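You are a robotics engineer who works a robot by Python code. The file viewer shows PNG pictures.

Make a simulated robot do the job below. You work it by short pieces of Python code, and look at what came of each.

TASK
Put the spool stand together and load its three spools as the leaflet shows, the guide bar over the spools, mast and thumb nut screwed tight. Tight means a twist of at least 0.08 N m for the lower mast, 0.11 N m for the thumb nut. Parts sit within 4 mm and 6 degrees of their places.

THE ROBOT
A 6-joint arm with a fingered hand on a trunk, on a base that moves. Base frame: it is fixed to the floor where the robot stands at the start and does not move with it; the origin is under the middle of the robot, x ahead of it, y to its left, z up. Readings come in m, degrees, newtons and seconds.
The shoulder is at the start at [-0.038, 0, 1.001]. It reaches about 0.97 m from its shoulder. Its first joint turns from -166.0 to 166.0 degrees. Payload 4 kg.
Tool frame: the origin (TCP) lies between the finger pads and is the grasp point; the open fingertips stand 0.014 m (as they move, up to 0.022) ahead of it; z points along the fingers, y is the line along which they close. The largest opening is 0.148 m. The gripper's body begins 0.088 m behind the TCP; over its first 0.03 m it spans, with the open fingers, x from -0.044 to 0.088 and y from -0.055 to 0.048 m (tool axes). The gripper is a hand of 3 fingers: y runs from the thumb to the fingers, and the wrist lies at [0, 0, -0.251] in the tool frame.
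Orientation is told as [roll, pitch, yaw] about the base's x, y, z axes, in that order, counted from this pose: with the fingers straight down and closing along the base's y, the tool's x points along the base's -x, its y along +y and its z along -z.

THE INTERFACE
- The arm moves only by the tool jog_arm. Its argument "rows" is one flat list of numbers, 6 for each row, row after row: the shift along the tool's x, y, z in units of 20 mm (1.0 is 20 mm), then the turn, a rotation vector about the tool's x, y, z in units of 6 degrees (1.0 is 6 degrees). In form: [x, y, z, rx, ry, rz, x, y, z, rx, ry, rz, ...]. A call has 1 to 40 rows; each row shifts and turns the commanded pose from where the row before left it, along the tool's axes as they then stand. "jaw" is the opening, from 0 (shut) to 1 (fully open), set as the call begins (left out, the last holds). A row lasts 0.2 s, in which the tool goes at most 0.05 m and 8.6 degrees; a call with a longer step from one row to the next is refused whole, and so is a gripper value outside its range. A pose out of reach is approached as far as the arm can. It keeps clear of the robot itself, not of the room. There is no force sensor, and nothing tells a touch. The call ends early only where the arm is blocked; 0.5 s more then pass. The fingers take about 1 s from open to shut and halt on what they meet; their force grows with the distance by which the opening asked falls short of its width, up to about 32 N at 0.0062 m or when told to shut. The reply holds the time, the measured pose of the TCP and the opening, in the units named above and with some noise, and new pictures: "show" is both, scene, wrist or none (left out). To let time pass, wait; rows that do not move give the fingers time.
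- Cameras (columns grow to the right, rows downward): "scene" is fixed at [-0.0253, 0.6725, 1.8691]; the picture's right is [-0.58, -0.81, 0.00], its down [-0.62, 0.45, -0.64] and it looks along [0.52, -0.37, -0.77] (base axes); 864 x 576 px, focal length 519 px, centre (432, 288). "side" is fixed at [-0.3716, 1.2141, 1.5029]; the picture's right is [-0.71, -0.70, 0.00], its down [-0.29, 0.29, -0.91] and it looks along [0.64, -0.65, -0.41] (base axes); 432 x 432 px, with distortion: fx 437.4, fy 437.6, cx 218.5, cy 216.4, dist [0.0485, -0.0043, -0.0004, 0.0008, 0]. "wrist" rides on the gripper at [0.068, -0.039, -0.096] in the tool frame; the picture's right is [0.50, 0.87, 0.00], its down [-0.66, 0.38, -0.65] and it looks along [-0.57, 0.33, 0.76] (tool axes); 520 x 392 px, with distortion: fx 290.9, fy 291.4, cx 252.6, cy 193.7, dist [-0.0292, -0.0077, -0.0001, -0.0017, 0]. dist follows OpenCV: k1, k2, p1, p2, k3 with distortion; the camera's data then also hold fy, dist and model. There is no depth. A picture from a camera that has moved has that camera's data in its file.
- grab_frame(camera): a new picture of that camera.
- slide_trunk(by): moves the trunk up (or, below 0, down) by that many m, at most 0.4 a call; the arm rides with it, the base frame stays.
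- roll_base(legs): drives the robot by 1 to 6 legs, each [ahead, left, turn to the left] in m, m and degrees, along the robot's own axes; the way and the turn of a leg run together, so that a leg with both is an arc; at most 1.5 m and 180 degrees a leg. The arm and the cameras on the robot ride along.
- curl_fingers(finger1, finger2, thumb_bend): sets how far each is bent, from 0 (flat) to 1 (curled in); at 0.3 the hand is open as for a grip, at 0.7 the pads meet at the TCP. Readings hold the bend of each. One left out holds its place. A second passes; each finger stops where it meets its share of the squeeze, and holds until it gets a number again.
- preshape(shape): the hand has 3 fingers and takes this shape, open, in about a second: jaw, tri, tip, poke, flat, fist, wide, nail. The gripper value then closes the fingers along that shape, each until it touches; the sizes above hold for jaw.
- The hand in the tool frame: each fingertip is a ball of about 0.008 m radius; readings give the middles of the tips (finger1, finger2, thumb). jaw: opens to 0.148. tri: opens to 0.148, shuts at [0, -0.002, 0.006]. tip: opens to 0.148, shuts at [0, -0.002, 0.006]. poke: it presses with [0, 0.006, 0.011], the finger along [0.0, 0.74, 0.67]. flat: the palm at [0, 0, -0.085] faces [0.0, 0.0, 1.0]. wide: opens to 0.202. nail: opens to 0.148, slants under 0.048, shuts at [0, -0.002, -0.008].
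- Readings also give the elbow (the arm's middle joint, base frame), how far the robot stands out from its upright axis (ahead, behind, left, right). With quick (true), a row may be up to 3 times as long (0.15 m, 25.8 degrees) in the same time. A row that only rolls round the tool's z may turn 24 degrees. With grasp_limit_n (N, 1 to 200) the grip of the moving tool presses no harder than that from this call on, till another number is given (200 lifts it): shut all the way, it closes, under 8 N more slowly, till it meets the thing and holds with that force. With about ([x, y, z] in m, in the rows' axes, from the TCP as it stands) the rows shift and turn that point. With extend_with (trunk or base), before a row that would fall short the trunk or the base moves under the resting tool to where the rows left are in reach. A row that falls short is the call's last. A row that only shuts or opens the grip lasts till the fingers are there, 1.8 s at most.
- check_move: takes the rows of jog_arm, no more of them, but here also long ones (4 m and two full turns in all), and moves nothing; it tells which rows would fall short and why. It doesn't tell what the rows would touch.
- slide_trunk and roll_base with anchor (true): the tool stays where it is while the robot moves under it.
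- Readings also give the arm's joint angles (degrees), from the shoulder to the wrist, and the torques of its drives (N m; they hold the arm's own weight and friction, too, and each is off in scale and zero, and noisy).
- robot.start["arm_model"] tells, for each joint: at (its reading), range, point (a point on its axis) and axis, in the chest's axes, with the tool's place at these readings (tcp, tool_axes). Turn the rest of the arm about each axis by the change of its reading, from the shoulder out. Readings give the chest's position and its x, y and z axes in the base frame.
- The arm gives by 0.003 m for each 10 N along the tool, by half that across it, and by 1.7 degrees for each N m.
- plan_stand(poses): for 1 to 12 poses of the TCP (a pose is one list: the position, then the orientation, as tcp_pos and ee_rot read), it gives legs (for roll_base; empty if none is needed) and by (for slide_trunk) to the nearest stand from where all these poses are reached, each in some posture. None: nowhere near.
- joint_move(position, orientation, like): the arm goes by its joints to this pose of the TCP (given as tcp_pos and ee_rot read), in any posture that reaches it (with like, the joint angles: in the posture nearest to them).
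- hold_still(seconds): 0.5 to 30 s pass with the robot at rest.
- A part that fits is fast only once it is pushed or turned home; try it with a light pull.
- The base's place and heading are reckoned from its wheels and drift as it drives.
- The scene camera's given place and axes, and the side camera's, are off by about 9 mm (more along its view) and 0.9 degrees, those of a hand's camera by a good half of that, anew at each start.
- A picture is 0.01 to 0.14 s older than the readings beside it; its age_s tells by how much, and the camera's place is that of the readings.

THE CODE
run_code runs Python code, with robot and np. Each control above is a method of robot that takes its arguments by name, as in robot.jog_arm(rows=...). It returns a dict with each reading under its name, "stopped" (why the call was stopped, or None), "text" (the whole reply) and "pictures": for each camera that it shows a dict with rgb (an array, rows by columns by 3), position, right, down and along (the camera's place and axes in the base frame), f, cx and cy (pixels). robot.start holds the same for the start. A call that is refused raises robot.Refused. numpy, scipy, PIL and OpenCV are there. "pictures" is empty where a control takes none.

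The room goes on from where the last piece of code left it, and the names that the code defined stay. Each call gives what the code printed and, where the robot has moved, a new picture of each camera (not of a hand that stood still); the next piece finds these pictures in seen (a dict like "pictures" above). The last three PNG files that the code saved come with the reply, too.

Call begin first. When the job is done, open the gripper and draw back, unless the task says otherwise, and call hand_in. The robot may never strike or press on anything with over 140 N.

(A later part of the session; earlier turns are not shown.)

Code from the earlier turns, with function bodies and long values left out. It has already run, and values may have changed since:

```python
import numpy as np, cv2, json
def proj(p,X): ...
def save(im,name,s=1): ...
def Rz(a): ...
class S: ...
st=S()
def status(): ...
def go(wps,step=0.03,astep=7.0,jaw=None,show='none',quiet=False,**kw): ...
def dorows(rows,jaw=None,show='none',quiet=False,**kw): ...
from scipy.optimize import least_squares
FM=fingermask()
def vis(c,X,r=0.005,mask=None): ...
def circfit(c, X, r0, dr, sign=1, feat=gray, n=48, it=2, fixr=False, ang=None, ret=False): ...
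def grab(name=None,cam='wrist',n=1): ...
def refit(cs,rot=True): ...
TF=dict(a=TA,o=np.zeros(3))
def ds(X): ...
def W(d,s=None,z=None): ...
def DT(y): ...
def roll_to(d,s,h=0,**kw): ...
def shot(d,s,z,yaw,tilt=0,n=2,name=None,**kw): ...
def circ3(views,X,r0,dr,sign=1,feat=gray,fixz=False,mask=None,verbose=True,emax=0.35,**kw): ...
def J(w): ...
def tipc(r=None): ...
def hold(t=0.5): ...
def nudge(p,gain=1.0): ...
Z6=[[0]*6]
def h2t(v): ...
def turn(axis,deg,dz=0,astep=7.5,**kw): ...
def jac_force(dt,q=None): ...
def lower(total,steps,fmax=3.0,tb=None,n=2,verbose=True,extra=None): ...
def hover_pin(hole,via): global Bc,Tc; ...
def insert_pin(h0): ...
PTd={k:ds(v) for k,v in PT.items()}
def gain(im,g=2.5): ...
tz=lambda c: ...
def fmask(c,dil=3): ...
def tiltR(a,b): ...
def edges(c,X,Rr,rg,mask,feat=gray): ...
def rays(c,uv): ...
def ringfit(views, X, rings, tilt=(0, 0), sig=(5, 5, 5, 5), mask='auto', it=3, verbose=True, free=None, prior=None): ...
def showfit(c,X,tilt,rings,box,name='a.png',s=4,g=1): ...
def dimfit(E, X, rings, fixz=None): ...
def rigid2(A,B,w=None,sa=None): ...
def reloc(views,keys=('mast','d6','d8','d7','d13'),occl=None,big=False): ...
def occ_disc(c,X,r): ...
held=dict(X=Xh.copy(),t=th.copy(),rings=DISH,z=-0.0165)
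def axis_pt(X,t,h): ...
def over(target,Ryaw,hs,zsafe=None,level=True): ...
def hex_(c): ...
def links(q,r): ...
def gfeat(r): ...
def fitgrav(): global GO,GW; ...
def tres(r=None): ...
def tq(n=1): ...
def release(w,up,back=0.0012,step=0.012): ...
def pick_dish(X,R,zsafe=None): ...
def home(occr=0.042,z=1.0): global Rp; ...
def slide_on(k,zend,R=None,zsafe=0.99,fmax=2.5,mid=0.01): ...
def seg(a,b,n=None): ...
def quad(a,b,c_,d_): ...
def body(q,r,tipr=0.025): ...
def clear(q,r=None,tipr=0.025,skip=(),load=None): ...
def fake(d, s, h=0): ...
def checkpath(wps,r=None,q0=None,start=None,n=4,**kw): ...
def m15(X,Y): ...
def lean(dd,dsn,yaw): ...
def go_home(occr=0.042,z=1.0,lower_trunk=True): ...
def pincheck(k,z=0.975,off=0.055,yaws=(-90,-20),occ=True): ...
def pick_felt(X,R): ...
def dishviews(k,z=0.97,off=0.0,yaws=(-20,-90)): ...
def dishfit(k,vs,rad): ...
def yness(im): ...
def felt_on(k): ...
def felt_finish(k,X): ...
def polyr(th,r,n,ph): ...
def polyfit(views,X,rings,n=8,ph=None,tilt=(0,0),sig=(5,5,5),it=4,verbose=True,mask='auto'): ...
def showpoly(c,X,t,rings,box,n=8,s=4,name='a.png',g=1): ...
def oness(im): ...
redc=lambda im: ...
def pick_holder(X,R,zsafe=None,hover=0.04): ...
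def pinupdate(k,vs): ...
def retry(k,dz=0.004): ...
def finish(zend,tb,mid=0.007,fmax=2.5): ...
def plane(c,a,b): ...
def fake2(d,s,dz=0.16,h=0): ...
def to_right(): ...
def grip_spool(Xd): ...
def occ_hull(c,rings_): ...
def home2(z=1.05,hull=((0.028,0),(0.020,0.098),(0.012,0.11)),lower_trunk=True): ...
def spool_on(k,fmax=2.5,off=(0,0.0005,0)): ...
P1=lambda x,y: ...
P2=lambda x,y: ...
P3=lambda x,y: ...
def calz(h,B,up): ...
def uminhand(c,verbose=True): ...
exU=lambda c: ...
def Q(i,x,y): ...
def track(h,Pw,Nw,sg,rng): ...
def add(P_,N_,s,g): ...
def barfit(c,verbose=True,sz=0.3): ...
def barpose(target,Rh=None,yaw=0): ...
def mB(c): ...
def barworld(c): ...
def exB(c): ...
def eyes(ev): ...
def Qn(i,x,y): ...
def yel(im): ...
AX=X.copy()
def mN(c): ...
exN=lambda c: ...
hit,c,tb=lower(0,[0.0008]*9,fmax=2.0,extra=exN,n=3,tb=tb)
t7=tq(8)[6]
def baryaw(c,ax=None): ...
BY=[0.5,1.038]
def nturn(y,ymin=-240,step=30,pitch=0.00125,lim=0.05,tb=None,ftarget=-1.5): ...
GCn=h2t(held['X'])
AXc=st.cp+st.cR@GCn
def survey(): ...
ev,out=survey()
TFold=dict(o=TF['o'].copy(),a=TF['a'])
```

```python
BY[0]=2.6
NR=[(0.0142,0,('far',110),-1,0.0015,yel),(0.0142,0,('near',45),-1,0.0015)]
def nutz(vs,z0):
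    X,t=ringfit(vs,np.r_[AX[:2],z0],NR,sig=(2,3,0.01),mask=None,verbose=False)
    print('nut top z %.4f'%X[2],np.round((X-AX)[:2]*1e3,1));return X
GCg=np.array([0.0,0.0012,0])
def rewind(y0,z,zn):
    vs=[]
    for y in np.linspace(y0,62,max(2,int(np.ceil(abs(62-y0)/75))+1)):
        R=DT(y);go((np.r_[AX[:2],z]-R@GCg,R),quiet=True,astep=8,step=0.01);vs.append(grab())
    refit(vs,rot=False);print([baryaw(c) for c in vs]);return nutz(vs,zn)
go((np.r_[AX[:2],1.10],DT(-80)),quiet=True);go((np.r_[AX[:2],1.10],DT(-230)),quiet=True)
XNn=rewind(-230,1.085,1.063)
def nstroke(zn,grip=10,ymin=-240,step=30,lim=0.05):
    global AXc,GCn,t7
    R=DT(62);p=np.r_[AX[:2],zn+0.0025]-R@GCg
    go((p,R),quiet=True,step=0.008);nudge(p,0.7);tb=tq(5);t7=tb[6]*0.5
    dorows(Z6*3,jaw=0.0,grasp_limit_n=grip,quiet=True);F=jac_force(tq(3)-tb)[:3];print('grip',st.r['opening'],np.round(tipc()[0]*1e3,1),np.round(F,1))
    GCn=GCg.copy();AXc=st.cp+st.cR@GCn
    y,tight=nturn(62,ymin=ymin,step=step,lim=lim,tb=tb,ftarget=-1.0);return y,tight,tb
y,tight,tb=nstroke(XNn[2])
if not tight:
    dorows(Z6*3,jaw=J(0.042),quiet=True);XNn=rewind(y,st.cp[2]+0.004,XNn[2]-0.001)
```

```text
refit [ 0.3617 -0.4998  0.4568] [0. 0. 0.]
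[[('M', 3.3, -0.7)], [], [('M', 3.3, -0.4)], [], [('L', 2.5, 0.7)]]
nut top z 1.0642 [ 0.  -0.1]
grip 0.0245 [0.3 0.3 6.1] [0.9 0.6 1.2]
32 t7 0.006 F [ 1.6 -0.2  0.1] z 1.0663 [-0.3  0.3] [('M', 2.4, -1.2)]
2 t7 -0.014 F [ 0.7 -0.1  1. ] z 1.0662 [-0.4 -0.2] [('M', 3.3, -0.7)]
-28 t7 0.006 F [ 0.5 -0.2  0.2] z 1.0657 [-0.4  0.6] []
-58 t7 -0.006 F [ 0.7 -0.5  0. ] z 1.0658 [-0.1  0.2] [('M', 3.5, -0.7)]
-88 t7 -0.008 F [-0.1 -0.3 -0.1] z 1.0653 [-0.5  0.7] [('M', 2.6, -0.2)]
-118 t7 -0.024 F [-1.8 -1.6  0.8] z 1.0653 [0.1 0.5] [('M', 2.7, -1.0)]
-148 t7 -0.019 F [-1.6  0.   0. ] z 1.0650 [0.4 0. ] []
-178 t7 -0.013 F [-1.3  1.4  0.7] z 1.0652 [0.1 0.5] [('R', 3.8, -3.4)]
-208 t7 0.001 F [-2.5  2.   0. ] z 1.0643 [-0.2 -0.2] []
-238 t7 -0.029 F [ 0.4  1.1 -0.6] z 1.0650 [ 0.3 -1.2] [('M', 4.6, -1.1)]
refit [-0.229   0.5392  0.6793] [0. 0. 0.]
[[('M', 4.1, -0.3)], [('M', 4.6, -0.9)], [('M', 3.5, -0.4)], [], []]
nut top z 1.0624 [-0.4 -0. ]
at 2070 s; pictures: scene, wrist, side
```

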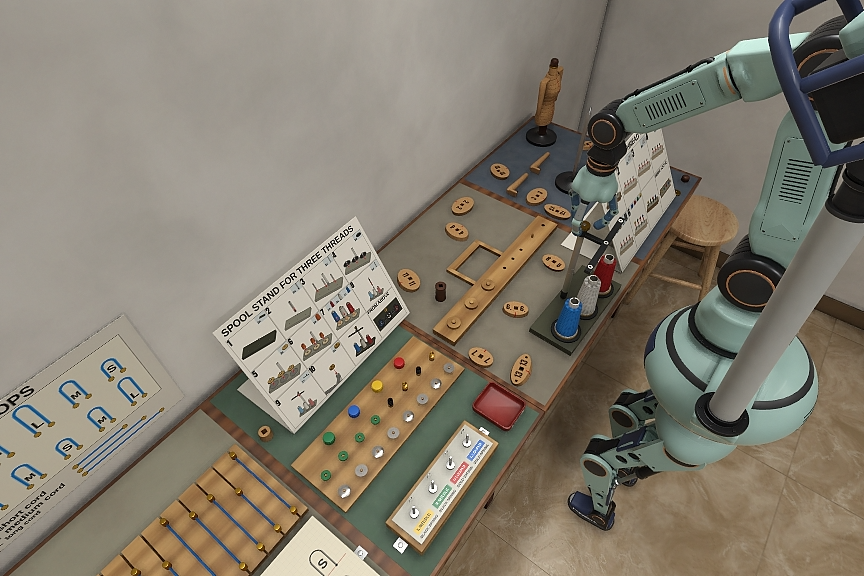

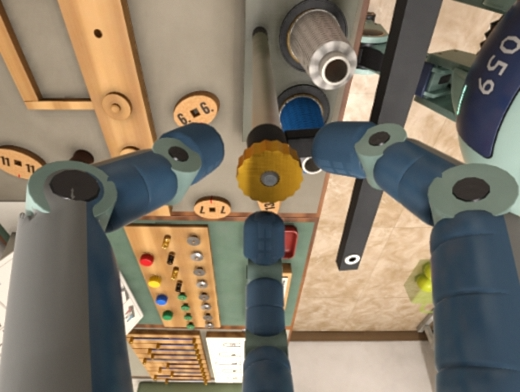

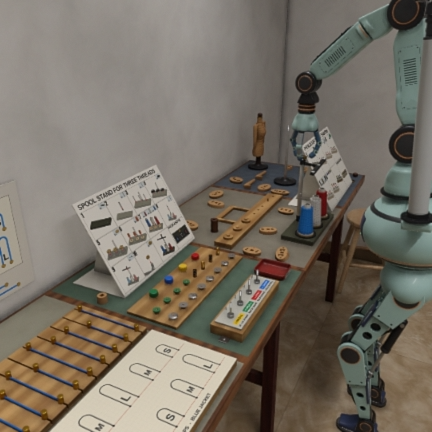

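```python
def rewind(y0,z,zn):
    global rw
    vs=[]
    for y in np.linspace(y0,62,max(2,int(np.ceil(abs(62-y0)/60))+1)):
        R=DT(y);go((np.r_[AX[:2],z]-R@GCg,R),quiet=True,astep=8,step=0.01);vs.append(grab())
    refit(vs,rot=False);print([baryaw(c) for c in vs]);X=nutz(vs,zn);rw=vs
    Xs,r=circ3(vs,AX,0.0029,0.0008,1,mask=np.zeros_like(FM),emax=0.2);print('protrusion %.1f'%((Xs[2]-X[2])*1e3))
    save(np.hstack([gain(cv2.resize(c['rgb'][115:215,225:310],None,fx=4,fy=4,interpolation=cv2.INTER_CUBIC),1.3) for c in vs]),'e.png')
    return X
BY[0]=3.8
y,tight,tb=nstroke(XNn[2])
if not tight:
    dorows(Z6*3,jaw=J(0.042),quiet=True);XNn=rewind(y,st.cp[2]+0.004,XNn[2]-0.001)
```

```text
grip 0.0267 [0.4 0.6 4.9] [1.3 0.3 0.7]
32 t7 0.001 F [1.  0.2 0.3] z 1.0647 [ 0.2 -0. ] [('M', 5.5, -0.6)]
2 t7 -0.019 F [0.9 0.1 0.4] z 1.0645 [0.6 0.3] [('M', 5.3, -0.6)]
-28 t7 0.011 F [-0.4 -2.1  2.6] z 1.0650 [-0.2 -0. ] []
-58 t7 -0.014 F [-0.3 -0.2  3.1] z 1.0648 [0.4 0.1] [('M', 4.4, -0.4)]
-88 t7 -0.024 F [0.  0.4 1.5] z 1.0641 [ 0.4 -0.2] [('M', 4.2, -0.5)]
-118 t7 0.021 F [-3.1  1.3 -0.5] z 1.0638 [0.1 0.2] [('M', 3.5, -1.2)]
-148 t7 -0.024 F [-0.9  0.7  1.9] z 1.0638 [ 0.  -0.3] []
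-178 t7 -0.018 F [-0.   0.6 -0.1] z 1.0638 [-0.4 -0.7] [('R', 5.4, -3.9)]
-208 t7 0.012 F [0.3 0.7 0.3] z 1.0634 [-0.3 -0.6] []
-238 t7 0.004 F [2.  1.9 0.4] z 1.0636 [-0.6 -0.2] [('M', 5.1, -0.9)]
refit [0.1754 0.4558 1.623 ] [0. 0. 0.]
[[('M', 5.4, -1.3)], [('R', 5.4, -4.0)], [], [('M', 4.9, -0.7)], [('M', 5.2, -0.2)], []]
nut top z 1.0610 [-0.3  0.1]
circ [0.4543 0.2363 1.065 ] r [3.64 2.62 2.72 4.11 3.15 3.35] res [0.68 0.32 0.77 0.3  0.45 0.83]
protrusion 4.0
at 2115 s; pictures: scene, wrist, side
```

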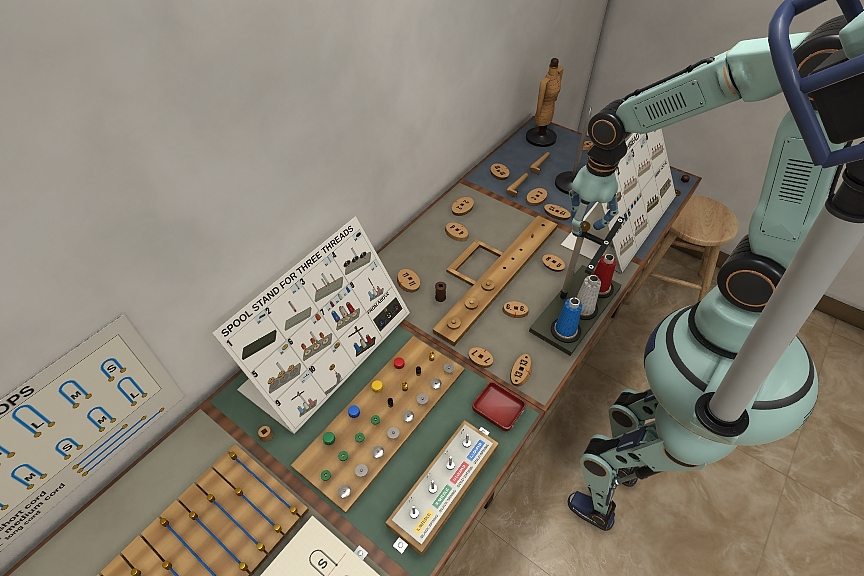

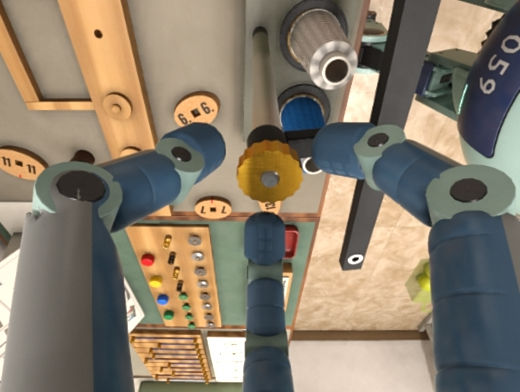

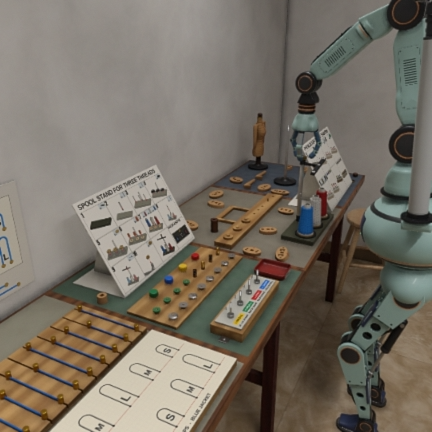

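```python
BY[0]=5.5
y,tight,tb=nstroke(XNn[2],step=20,lim=0.045)
if not tight:
    dorows(Z6*3,jaw=J(0.042),quiet=True);XNn=rewind(y,st.cp[2]+0.004,XNn[2]-0.001)
```

```text
grip 0.0221 [-0.2  1.8  6.2] [-0.3  0.9  0.6]
42 t7 0.010 F [-0.1  0.4 -0.3] z 1.0626 [ 1.1 -0.1] [('M', 5.3, -1.1)]
22 t7 -0.003 F [-0.1  1.2  2.9] z 1.0628 [ 0.8 -0. ] [('M', 5.0, -0.9)]
2 t7 -0.008 F [ 0.4  1.4 -0.1] z 1.0622 [-0.6 -0.4] [('M', 4.6, 0.2)]
-18 t7 -0.003 F [1.9 2.2 0.5] z 1.0628 [ 0.1 -0.3] []
-38 t7 -0.008 F [1.6 1.7 0.3] z 1.0628 [ 0.1 -0.6] []
-58 t7 -0.008 F [ 1.7  0.7 -0.4] z 1.0629 [-0.3 -0.3] [('M', 4.4, -1.0)]
-78 t7 -0.003 F [2.7 2.1 1.5] z 1.0630 [0.2 0.1] [('M', 4.8, -1.5)]
-98 t7 -0.008 F [3.3 0.3 0.1] z 1.0624 [ 0.5 -0.8] [('M', 5.6, -1.6)]
-118 t7 -0.018 F [ 1.5 -0.6  0.1] z 1.0624 [-0.5 -0.1] [('M', 4.4, -1.0)]
-138 t7 -0.008 F [ 1.8 -2.   2. ] z 1.0624 [-0.4 -0.8] []
-158 t7 -0.003 F [ 2.6 -2.7  0.1] z 1.0617 [-0.2  0.5] []
-178 t7 0.022 F [ 3.3 -2.4 -0. ] z 1.0628 [0.6 0.5] [('M', 4.5, -0.7), ('R', 4.3, -0.5)]
-198 t7 0.027 F [ 1.7 -2.1 -0.9] z 1.0622 [-0.2  0.1] [('R', 3.6, -0.5)]
-218 t7 0.008 F [ 0.2 -2.9  0.2] z 1.0628 [ 0.9 -0. ] [('M', 4.4, 0.4)]
-238 t7 -0.008 F [ 0.1 -0.9 -1. ] z 1.0622 [-0.1 -0.1] [('L', 3.6, 0.9), ('M', 3.7, 0.9)]
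refit [0.2521 0.0797 0.2216] [0. 0. 0.]
[[('M', 3.2, 0.4)], [('M', 3.6, 0.7), ('R', 3.2, 0.4)], [], [('M', 3.7, -0.6)], [('M', 3.1, -0.6)], []]
nut top z 1.0601 [-0.2  0.1]
circ [0.4537 0.2366 1.0638] r [2.78 2.81 2.83 2.81 2.35 2.27] res [0.36 0.63 0.3  0.18 0.37 0.74]
protrusion 3.7
at 2163 s; pictures: scene, wrist, side
```

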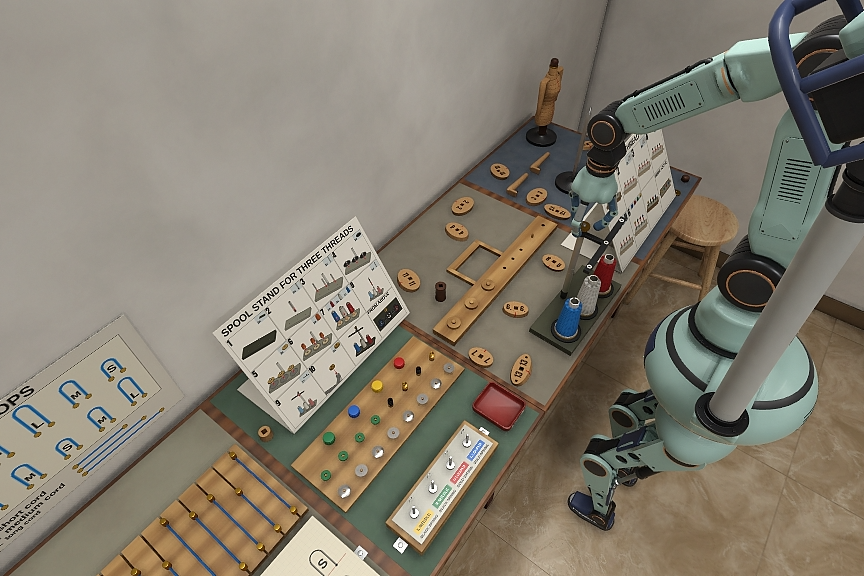

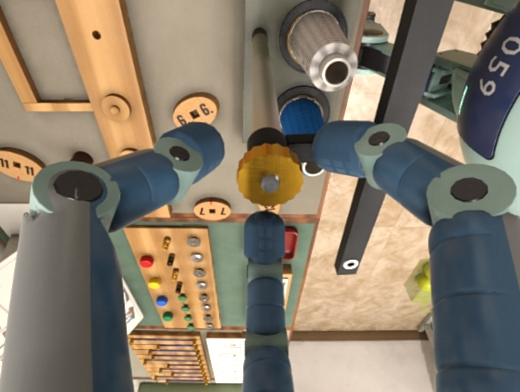

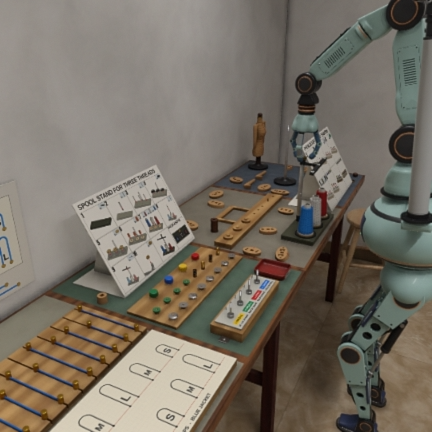

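```python
def baryaw2(c,ax=None,verbose=False):
    # joint yaw/height from whatever eyes are visible
    ax=AX if ax is None else ax;obs=[]
    for k,off in (('L',(-0.0594,-0.092)),('M',(-0.0594,0)),('R',(-0.0594,0.092))):
        v=Rz(TF['a']+BY[0])@np.array([off[0],-off[1],0]);X=np.r_[ax[:2],BY[1]]+v
        if not vis(c,X,0.006,None): continue
        Y,r,e=circfit(c,X,0.0054,0.0035,-1,it=4)
        if e>0.14 or abs(r-0.0053)>0.0005: continue
        obs.append((k,off,proj(c,Y)))
    return [(c,)+o for o in obs]
def solvebar(obs,ax=None):
    ax=AX if ax is None else ax
    if not obs: return None
    def f(x):
        o=[]
        for c,k,off,uv in obs:
            X=np.r_[ax[:2],x[1]*1e-3+x[2]*1e-3*off[1]/0.092]+Rz(TF['a']+x[0])@np.array([off[0],-off[1],0]);o+=list(proj(c,X)-uv)
        return np.r_[o,(x[1]-BY[1]*1e3)/1.0,x[2]/1.0]
    s=least_squares(f,[BY[0],BY[1]*1e3,0],loss='soft_l1');return s.x
print(solvebar(sum([baryaw2(c) for c in rw],[])))
def nturn(y,ymin=-240,step=30,pitch=0.00125,lim=0.05,tb=None,ftarget=-1.5,bmin=-1.0):
    while y-step>=ymin-1e-6:
        turn(AXc,-step,dz=-pitch*step/360);y-=step;t=tq(3)
        if abs(t[6]-t7)>lim*0.6: t=tq(6)
        F=jac_force(t-tb)[:3];c=grab();ob=baryaw2(c);b=solvebar(ob)
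        print(y,'t7 %.3f'%(t[6]-t7),'F',np.round(F,1),'z %.4f'%c['fp'][2],[o[1] for o in ob],None if b is None else np.round(b,1))
        if b is not None: BY[0]=0.5*BY[0]+0.5*b[0]
        if abs(t[6]-t7)>lim or BY[0]<bmin: return y,True
        if F[2]>ftarget+2: go((st.cp-[0,0,0.0004],st.cR),quiet=True)
        if F[2]<ftarget-2.5: go((st.cp+[0,0,0.0004],st.cR),quiet=True)
    return y,False
BY[0]=3.3;BY[1]=1.0395
y,tight,tb=nstroke(XNn[2],step=10,lim=0.05)
```

```text
[   3.3446 1038.4863   -0.1255]
grip 0.0233 [0.3 1.4 5.7] [0.8 0.  1.7]
52 t7 -0.016 F [-0.  -2.   0.7] z 1.0619 ['L', 'M'] [   3.  1038.     0.1]
42 t7 -0.003 F [ 0.9 -0.1 -0.2] z 1.0618 ['M'] [   3.5 1039.3    0. ]
32 t7 0.003 F [ 1.3 -0.2  2.1] z 1.0621 ['M'] [   3.3 1039.7    0. ]
22 t7 0.014 F [ 0.3 -0.3  2.5] z 1.0622 ['M'] [   3.9 1039.3    0. ]
12 t7 0.024 F [ 0.3 -1.   2.4] z 1.0620 ['M'] [   3.9 1039.4    0. ]
2 t7 -0.006 F [1. 0. 0.] z 1.0614 ['M'] [   3.5 1039.6    0. ]
-8 t7 -0.026 F [ 1.   0.2 -0. ] z 1.0615 ['M'] [   3.6 1039.9    0. ]
-18 t7 0.017 F [-0.1  0.5  0.4] z 1.0616 [] None
-28 t7 0.000 F [1.2 0.2 1.8] z 1.0622 [] None
-38 t7 -0.006 F [0.4 0.3 0.1] z 1.0611 [] None
-48 t7 -0.010 F [0.8 0.5 0.4] z 1.0616 ['M'] [   2.3 1040.1    0. ]
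-58 t7 0.003 F [ 0.8  0.5 -0.2] z 1.0610 ['M'] [   2.1 1039.9    0. ]
-68 t7 -0.013 F [ 0.7 -0.3 -0.2] z 1.0614 ['M'] [   2.3 1039.7    0. ]
-78 t7 0.000 F [ 1.1  0.7 -0. ] z 1.0619 ['M'] [   3.7 1039.4    0. ]
-88 t7 -0.020 F [ 1.  -0.2  0.1] z 1.0610 ['M'] [   2.6 1039.1    0. ]
-98 t7 -0.020 F [ 1.  -0.2  0.5] z 1.0610 ['M'] [   2.9 1039.     0. ]
-108 t7 0.027 F [ 0.6 -0.2  0.2] z 1.0615 ['M', 'R'] [   2.3 1039.6    0.2]
-118 t7 0.020 F [ 0.7  0.  -0.2] z 1.0617 ['M', 'R'] [   2.1 1040.2    0.3]
-128 t7 -0.003 F [ 1.6 -0.4 -0.2] z 1.0613 ['R'] [   1.8 1039.8    0.3]
-138 t7 0.007 F [ 0.8 -0.7  0.4] z 1.0611 ['R'] [   1.6 1040.     0.5]
-148 t7 0.003 F [1.  0.6 2.6] z 1.0619 [] None
-158 t7 0.007 F [1.3 0.1 1.5] z 1.0618 [] None
-168 t7 -0.010 F [-0.3  0.6 -0.1] z 1.0612 ['M', 'R'] [   1.6 1040.8    0.3]
-178 t7 -0.013 F [ 0.1 -0.4 -0.4] z 1.0611 ['M', 'R'] [   1.2 1040.4    0.4]
-188 t7 0.033 F [ 0.4 -0.3 -0.2] z 1.0611 ['M', 'R'] [   1.2 1040.8    0.4]
-198 t7 0.062 F [ 0.5 -0.6 -0.2] z 1.0609 ['M', 'R'] [   1.1 1040.2    0.5]
at 2225 s; pictures: scene, wrist, side
```

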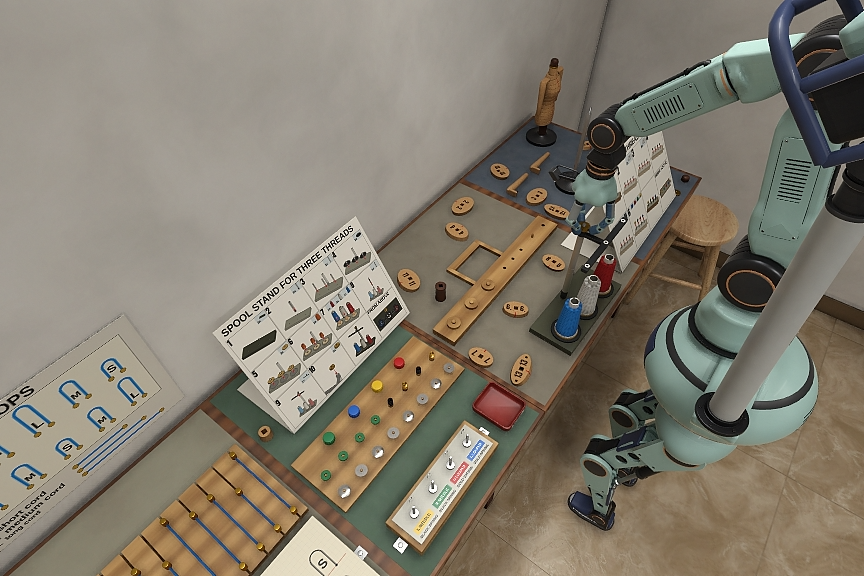

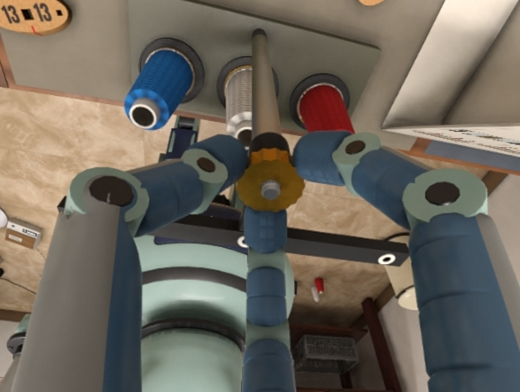

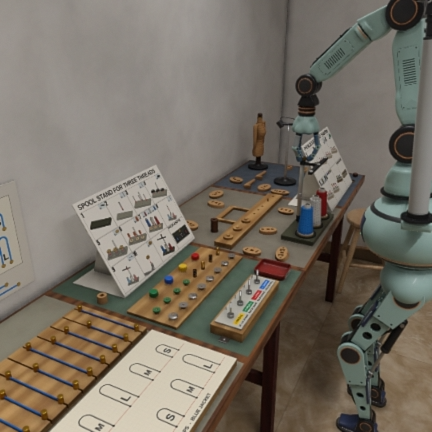

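```python
dorows(Z6*3,jaw=0.0,grasp_limit_n=24,quiet=True);print('t7 %.3f'%(tq(8)[6]-t7),t7)
for i in range(16):
    turn(AXc,-3,dz=0);y-=3;t=tq(8);F=jac_force(t-tb)[:3];c=grab();ob=baryaw2(c);b=solvebar(ob)
    print(y,'t7 %.3f'%(t[6]-t7),'F',np.round(F,1),'q7 %.1f'%st.q[6],[o[1] for o in ob],None if b is None else np.round(b,1))
    if b is not None: BY[0]=0.5*BY[0]+0.5*b[0]
    if abs(t[6]-t7)>0.175 or BY[0]<-1.8: break
print('t7 %.3f'%(tq(12)[6]-t7))
```

```text
t7 0.044 0.004715194826298374
-201 t7 0.064 F [ 0.7 -0.4  0.3] q7 108.0 ['R'] [   1.  1040.4    0.9]
-204 t7 0.057 F [ 1.4 -1.1  2.6] q7 110.8 ['R'] [   1.  1040.1    0.6]
-207 t7 0.068 F [ 0.7 -0.8  2.3] q7 114.0 [] None
-210 t7 0.073 F [-0.5 -2.4  0.3] q7 116.7 [] None
-213 t7 0.087 F [ 2.6 -1.8  2.8] q7 119.6 [] None
-216 t7 0.086 F [ 0.6 -0.7  2.3] q7 122.7 [] None
-219 t7 0.091 F [ 0.5 -0.4  0.3] q7 125.5 [] None
-222 t7 0.129 F [ 0.6 -0.5  0.1] q7 128.7 ['L', 'M'] [   0.7 1040.5    0.1]
-225 t7 0.115 F [ 0.9 -1.3 -0.3] q7 132.0 ['L', 'M'] [   0.8 1040.3    0.1]
-228 t7 0.140 F [-0.  -2.5 -0.1] q7 134.9 ['L', 'M'] [   0.8 1040.3    0.1]
-231 t7 0.145 F [ 0.9 -2.7 -0.3] q7 137.6 ['L', 'M'] [   0.7 1040.5    0.1]
-234 t7 0.144 F [ 1.9 -2.3 -0.3] q7 140.4 ['L', 'M'] [   0.3 1040.5   -0.1]
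-237 t7 0.187 F [ 1.2 -3.5 -0.3] q7 143.5 ['L', 'M'] [   0.3 1040.2   -0. ]
t7 0.158
at 2289 s; pictures: scene, wrist, side
```

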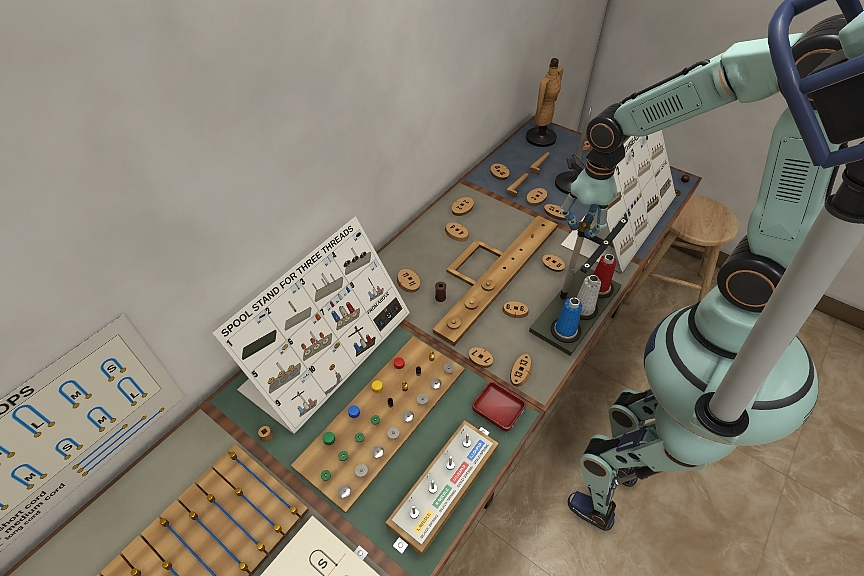

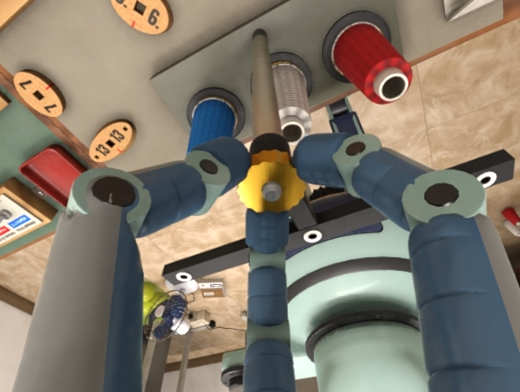

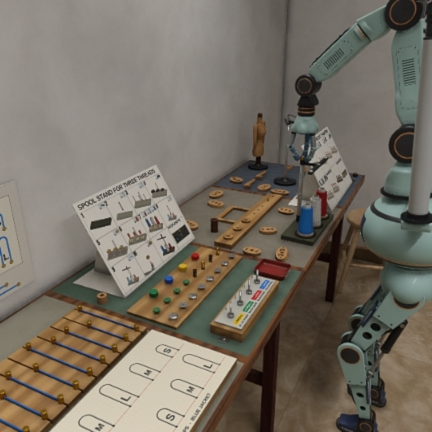

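```python
for i in range(5):
    F=jac_force(tq(4)-tb)[:3];dv=-np.r_[F[:2],0]*0.00015;AXc=AXc+dv;go((st.cp+dv,st.cR),quiet=True)
    turn(AXc,-3,dz=0);y-=3;t=tq(12);F=jac_force(t-tb)[:3];c=grab();ob=baryaw2(c);b=solvebar(ob)
    print(y,'t7 %.3f'%(t[6]-t7),'F',np.round(F,1),'q7 %.1f'%st.q[6],[o[1] for o in ob],None if b is None else np.round(b,1))
    if b is not None: BY[0]=0.5*BY[0]+0.5*b[0]
    if abs(t[6]-t7)>0.195 or BY[0]<-1.8: break
print('t7 %.3f'%(tq(14)[6]-t7))
```

```text
-240 t7 0.185 F [ 0.3 -0.3 -0.3] q7 146.4 ['L', 'M'] [   0.  1039.9    0.1]
-243 t7 0.188 F [ 0.4 -0.3 -0.1] q7 149.6 ['L', 'M'] [   0.1 1040.2    0.1]
-246 t7 0.190 F [ 0.6 -0.5 -0.3] q7 153.0 ['L', 'M'] [  -0.4 1040.3   -0.2]
-249 t7 0.208 F [ 0.1 -0.3 -0.5] q7 156.1 ['L', 'M'] [   0.1 1040.4   -0. ]
t7 0.185
at 2327 s; pictures: scene, wrist, side
```

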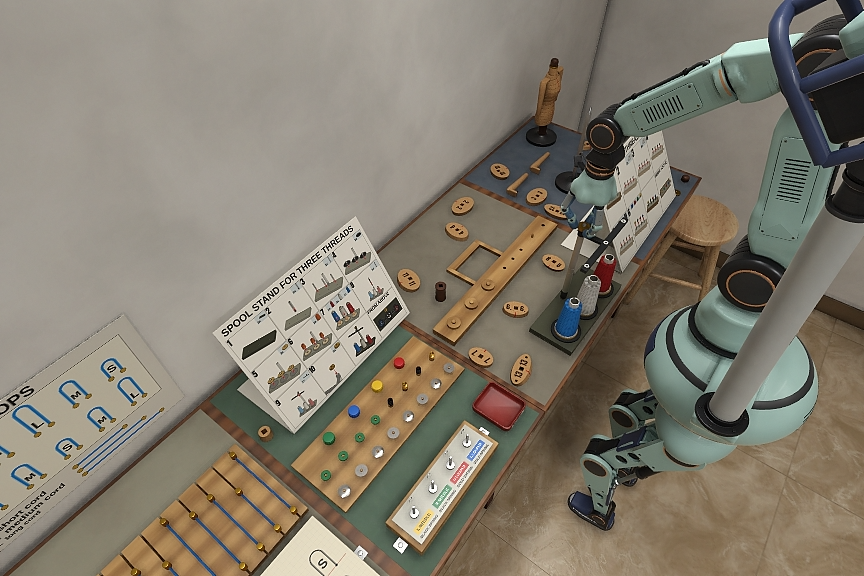

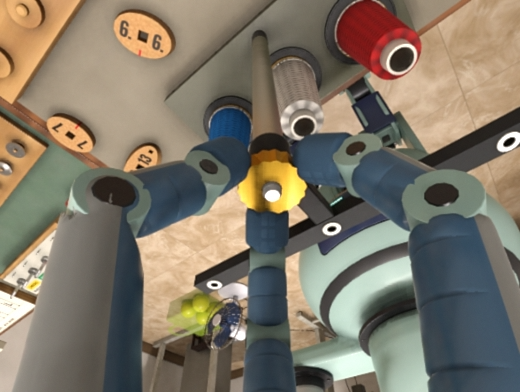

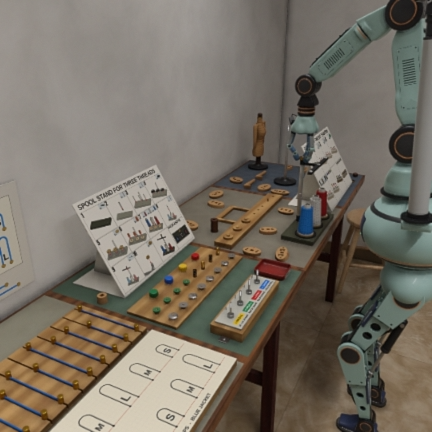

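```python
t_on=tq(10)[6]
dorows(Z6*4,jaw=J(0.042),quiet=True);t_off=tq(12)[6];print('held %.3f released %.3f diff %.3f'%(t_on,t_off,t_on-t_off))
go((np.r_[st.cp[:2],1.11],st.cR),step=0.008,quiet=True)
BY[0]=0;BY[1]=1.040
ev,out=survey()
X=nutz([ev[0],ev[1]],1.059)
save(np.hstack([cv2.resize(c['rgb'][::-1,::-1],None,fx=1.9,fy=1.9,interpolation=cv2.INTER_CUBIC) for c in (ev[1],ev[3])]),'f.png')
```

```text
held 0.182 released 0.016 diff 0.167
refit [-0.0051 -0.3386  0.1206] [0. 0. 0.]
circ [0.3943 0.1452 1.0402] r [5.34 5.35 5.37 5.51] res [0.25 0.3  0.27 0.35]
circ [0.3946 0.2372 1.0404] r [5.3  5.32 5.28 5.34 5.38 5.36] res [0.28 0.05 0.17 0.38 0.38 0.27]
circ [0.3949 0.3289 1.0407] r [5.54 5.32 5.38] res [0.32 0.04 0.32]
circ [0.3957 0.1437 0.918 ] r [9.13 9.13 9.04] res [0.16 0.51 0.49]
circ [0.3933 0.2369 0.918 ] r [9.09 9.29 9.17 9.18] res [0.06 0.07 0.53 0.54]
circ [0.395  0.3275 0.9179] r [9.06 9.16 9.13] res [0.16 0.68 0.66]
bar yaw 0.19 spools yaw -0.24
hL eye-spool [ -1.5   1.5 122.2]
hM eye-spool [  1.3   0.3 122.4]
hR eye-spool [ -0.1   1.4 122.9]
nut top z 1.0590 [-0.3 -0.2]
at 2352 s; pictures: scene, wrist, side, f.png
```

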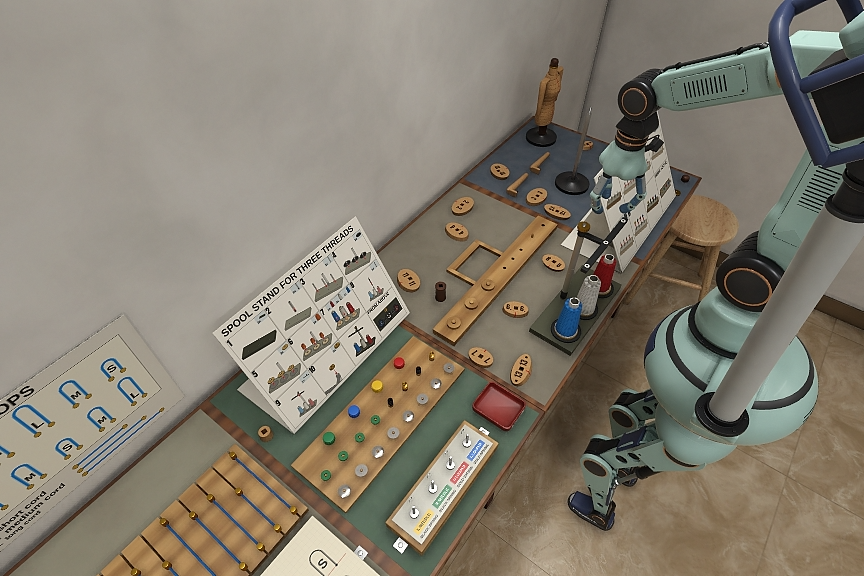

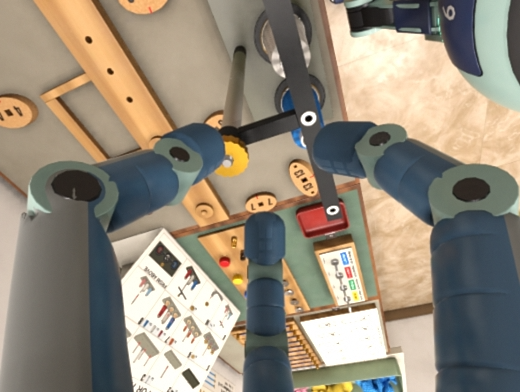

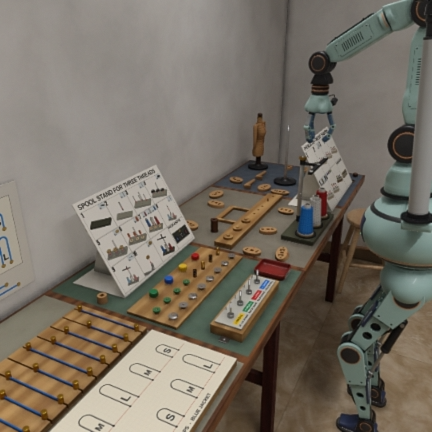

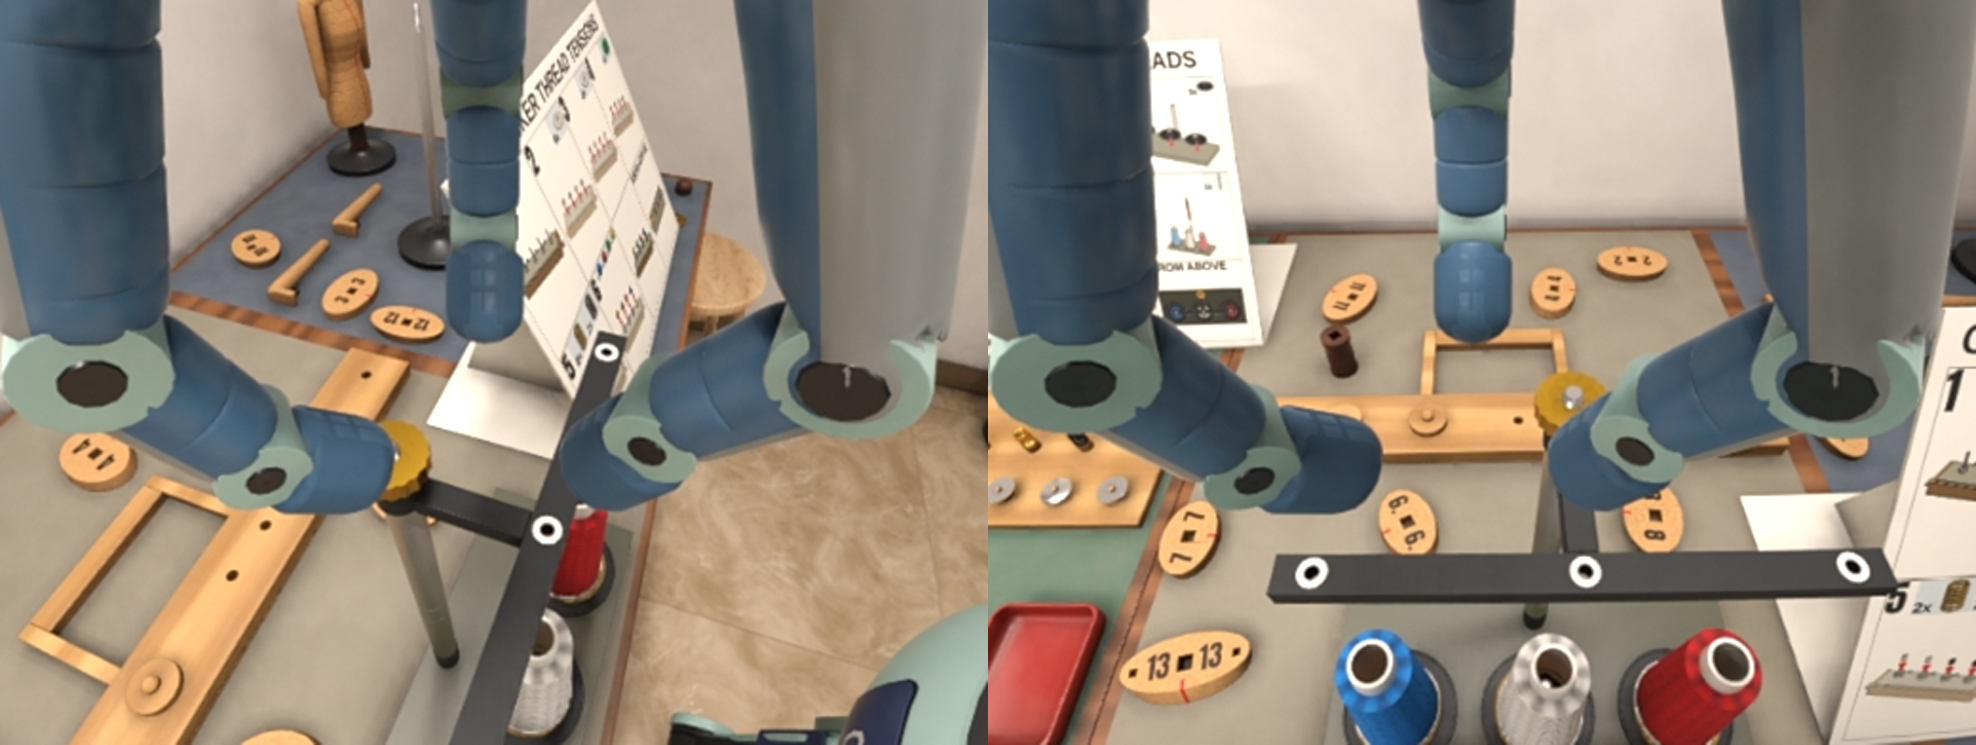

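```python
go([(W(0.42,0.25,1.20),DT(-30)),(W(0.42,0.22,1.26),DT(-60))],quiet=True)
dorows(Z6*6,jaw=1.0,quiet=True)
roll_to(-0.05,0.22)
hold(5)
now=robot.grab_frame(camera='scene')['pictures']['scene']['rgb'];first=robot.start['pictures']['scene']['rgb']
d=np.abs(cv2.GaussianBlur(now,(0,0),1).astype(int)-cv2.GaussianBlur(first,(0,0),1).astype(int)).max(-1)
ov=now.copy();ov[d>28]=(255,0,255)
crop=lambda im:cv2.resize(im[30:576,150:760],None,fx=1.6,fy=1.6,interpolation=cv2.INTER_CUBIC)
save(np.hstack([crop(first),crop(ov)]),'g.png')
save(cv2.resize(now[200:370,510:660],None,fx=6,fy=6,interpolation=cv2.INTER_CUBIC),'h.png');status()
```

```text
base (array([-0.0492,  0.2206]), np.float64(0.16216838433543046)) None ['robot x, y, heading: [0.02, -0.2319, 19.2]', 'stands out: [0.387, 0.26, 0.344, 0.26]']
t 2364.6 p [ 0.3075 -0.1345  1.2608] rpy [0.0, -0.1, -41.3] err mm [0.8 0.2 0.8] deg [0. 0. 0.] open 0.1464 q [0.3, -15.7, 0.0, 110.5, -0.1, 80.0, -30.2] stop None
at 2365 s; pictures: scene, wrist, side, g.png, h.png
```

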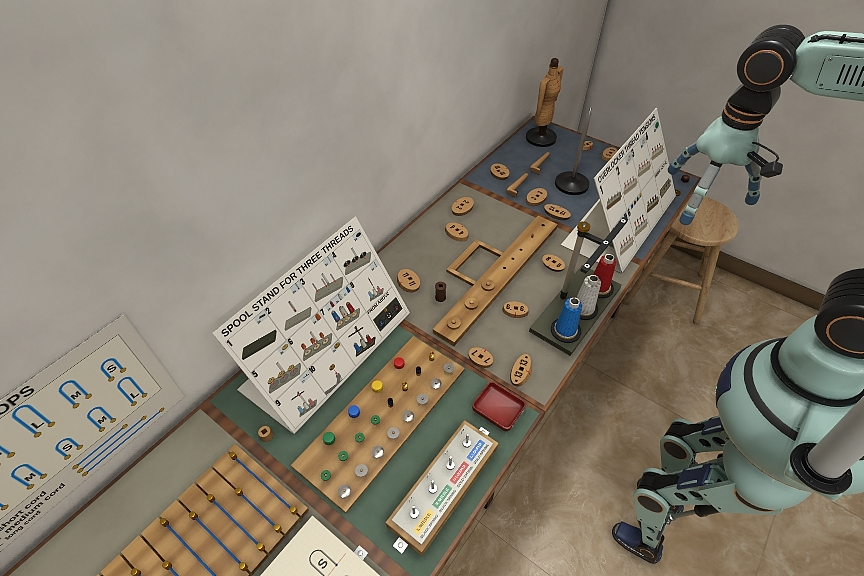

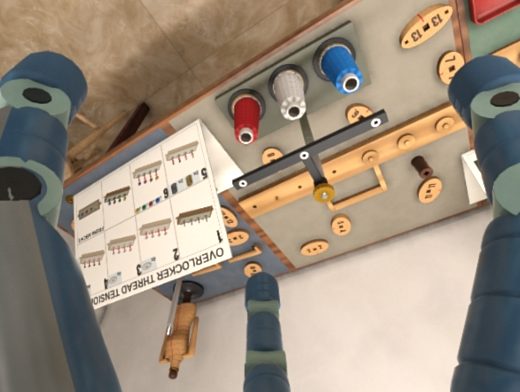

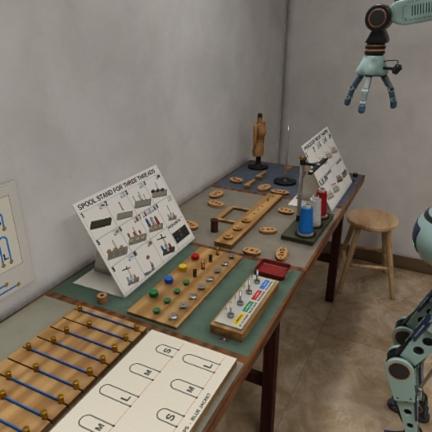

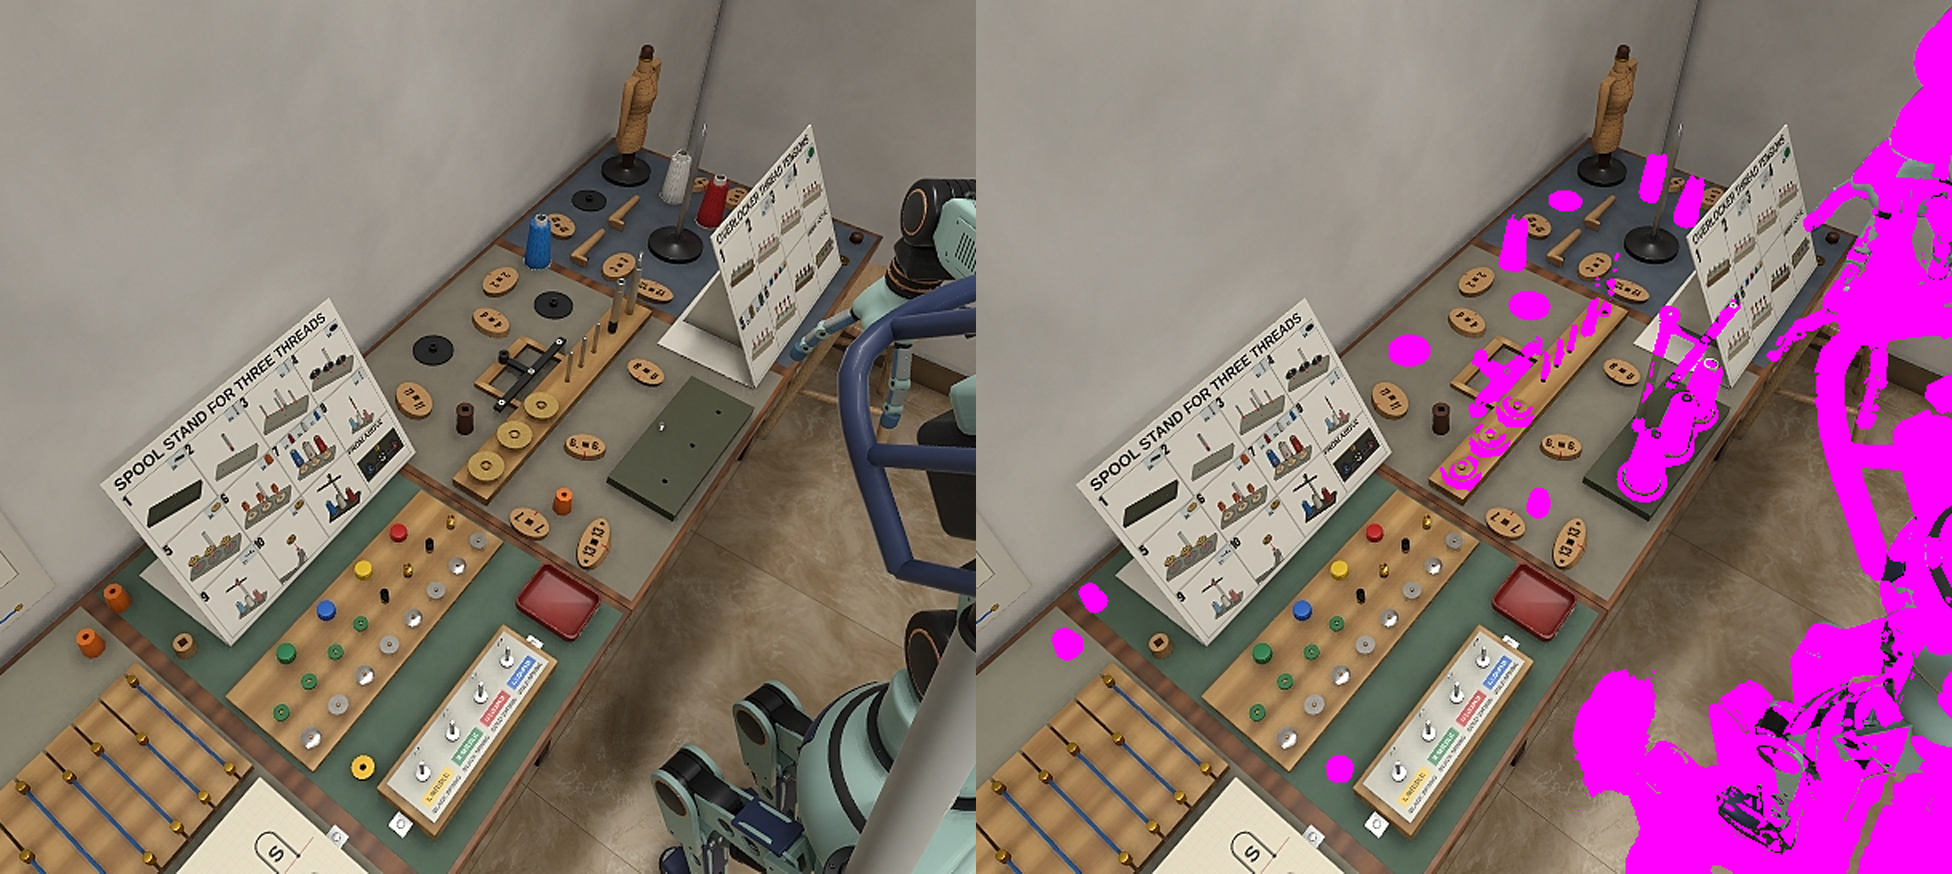

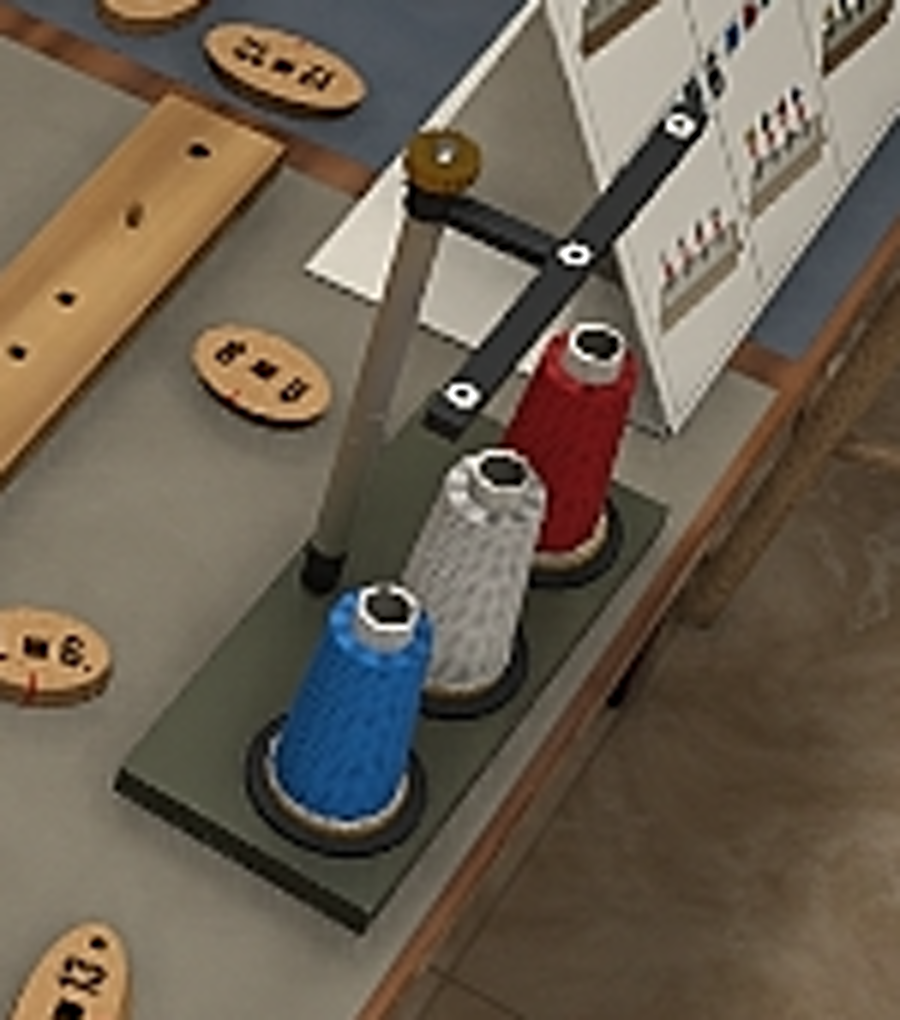

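Request:
hand_in()

```text
Handed in.
```

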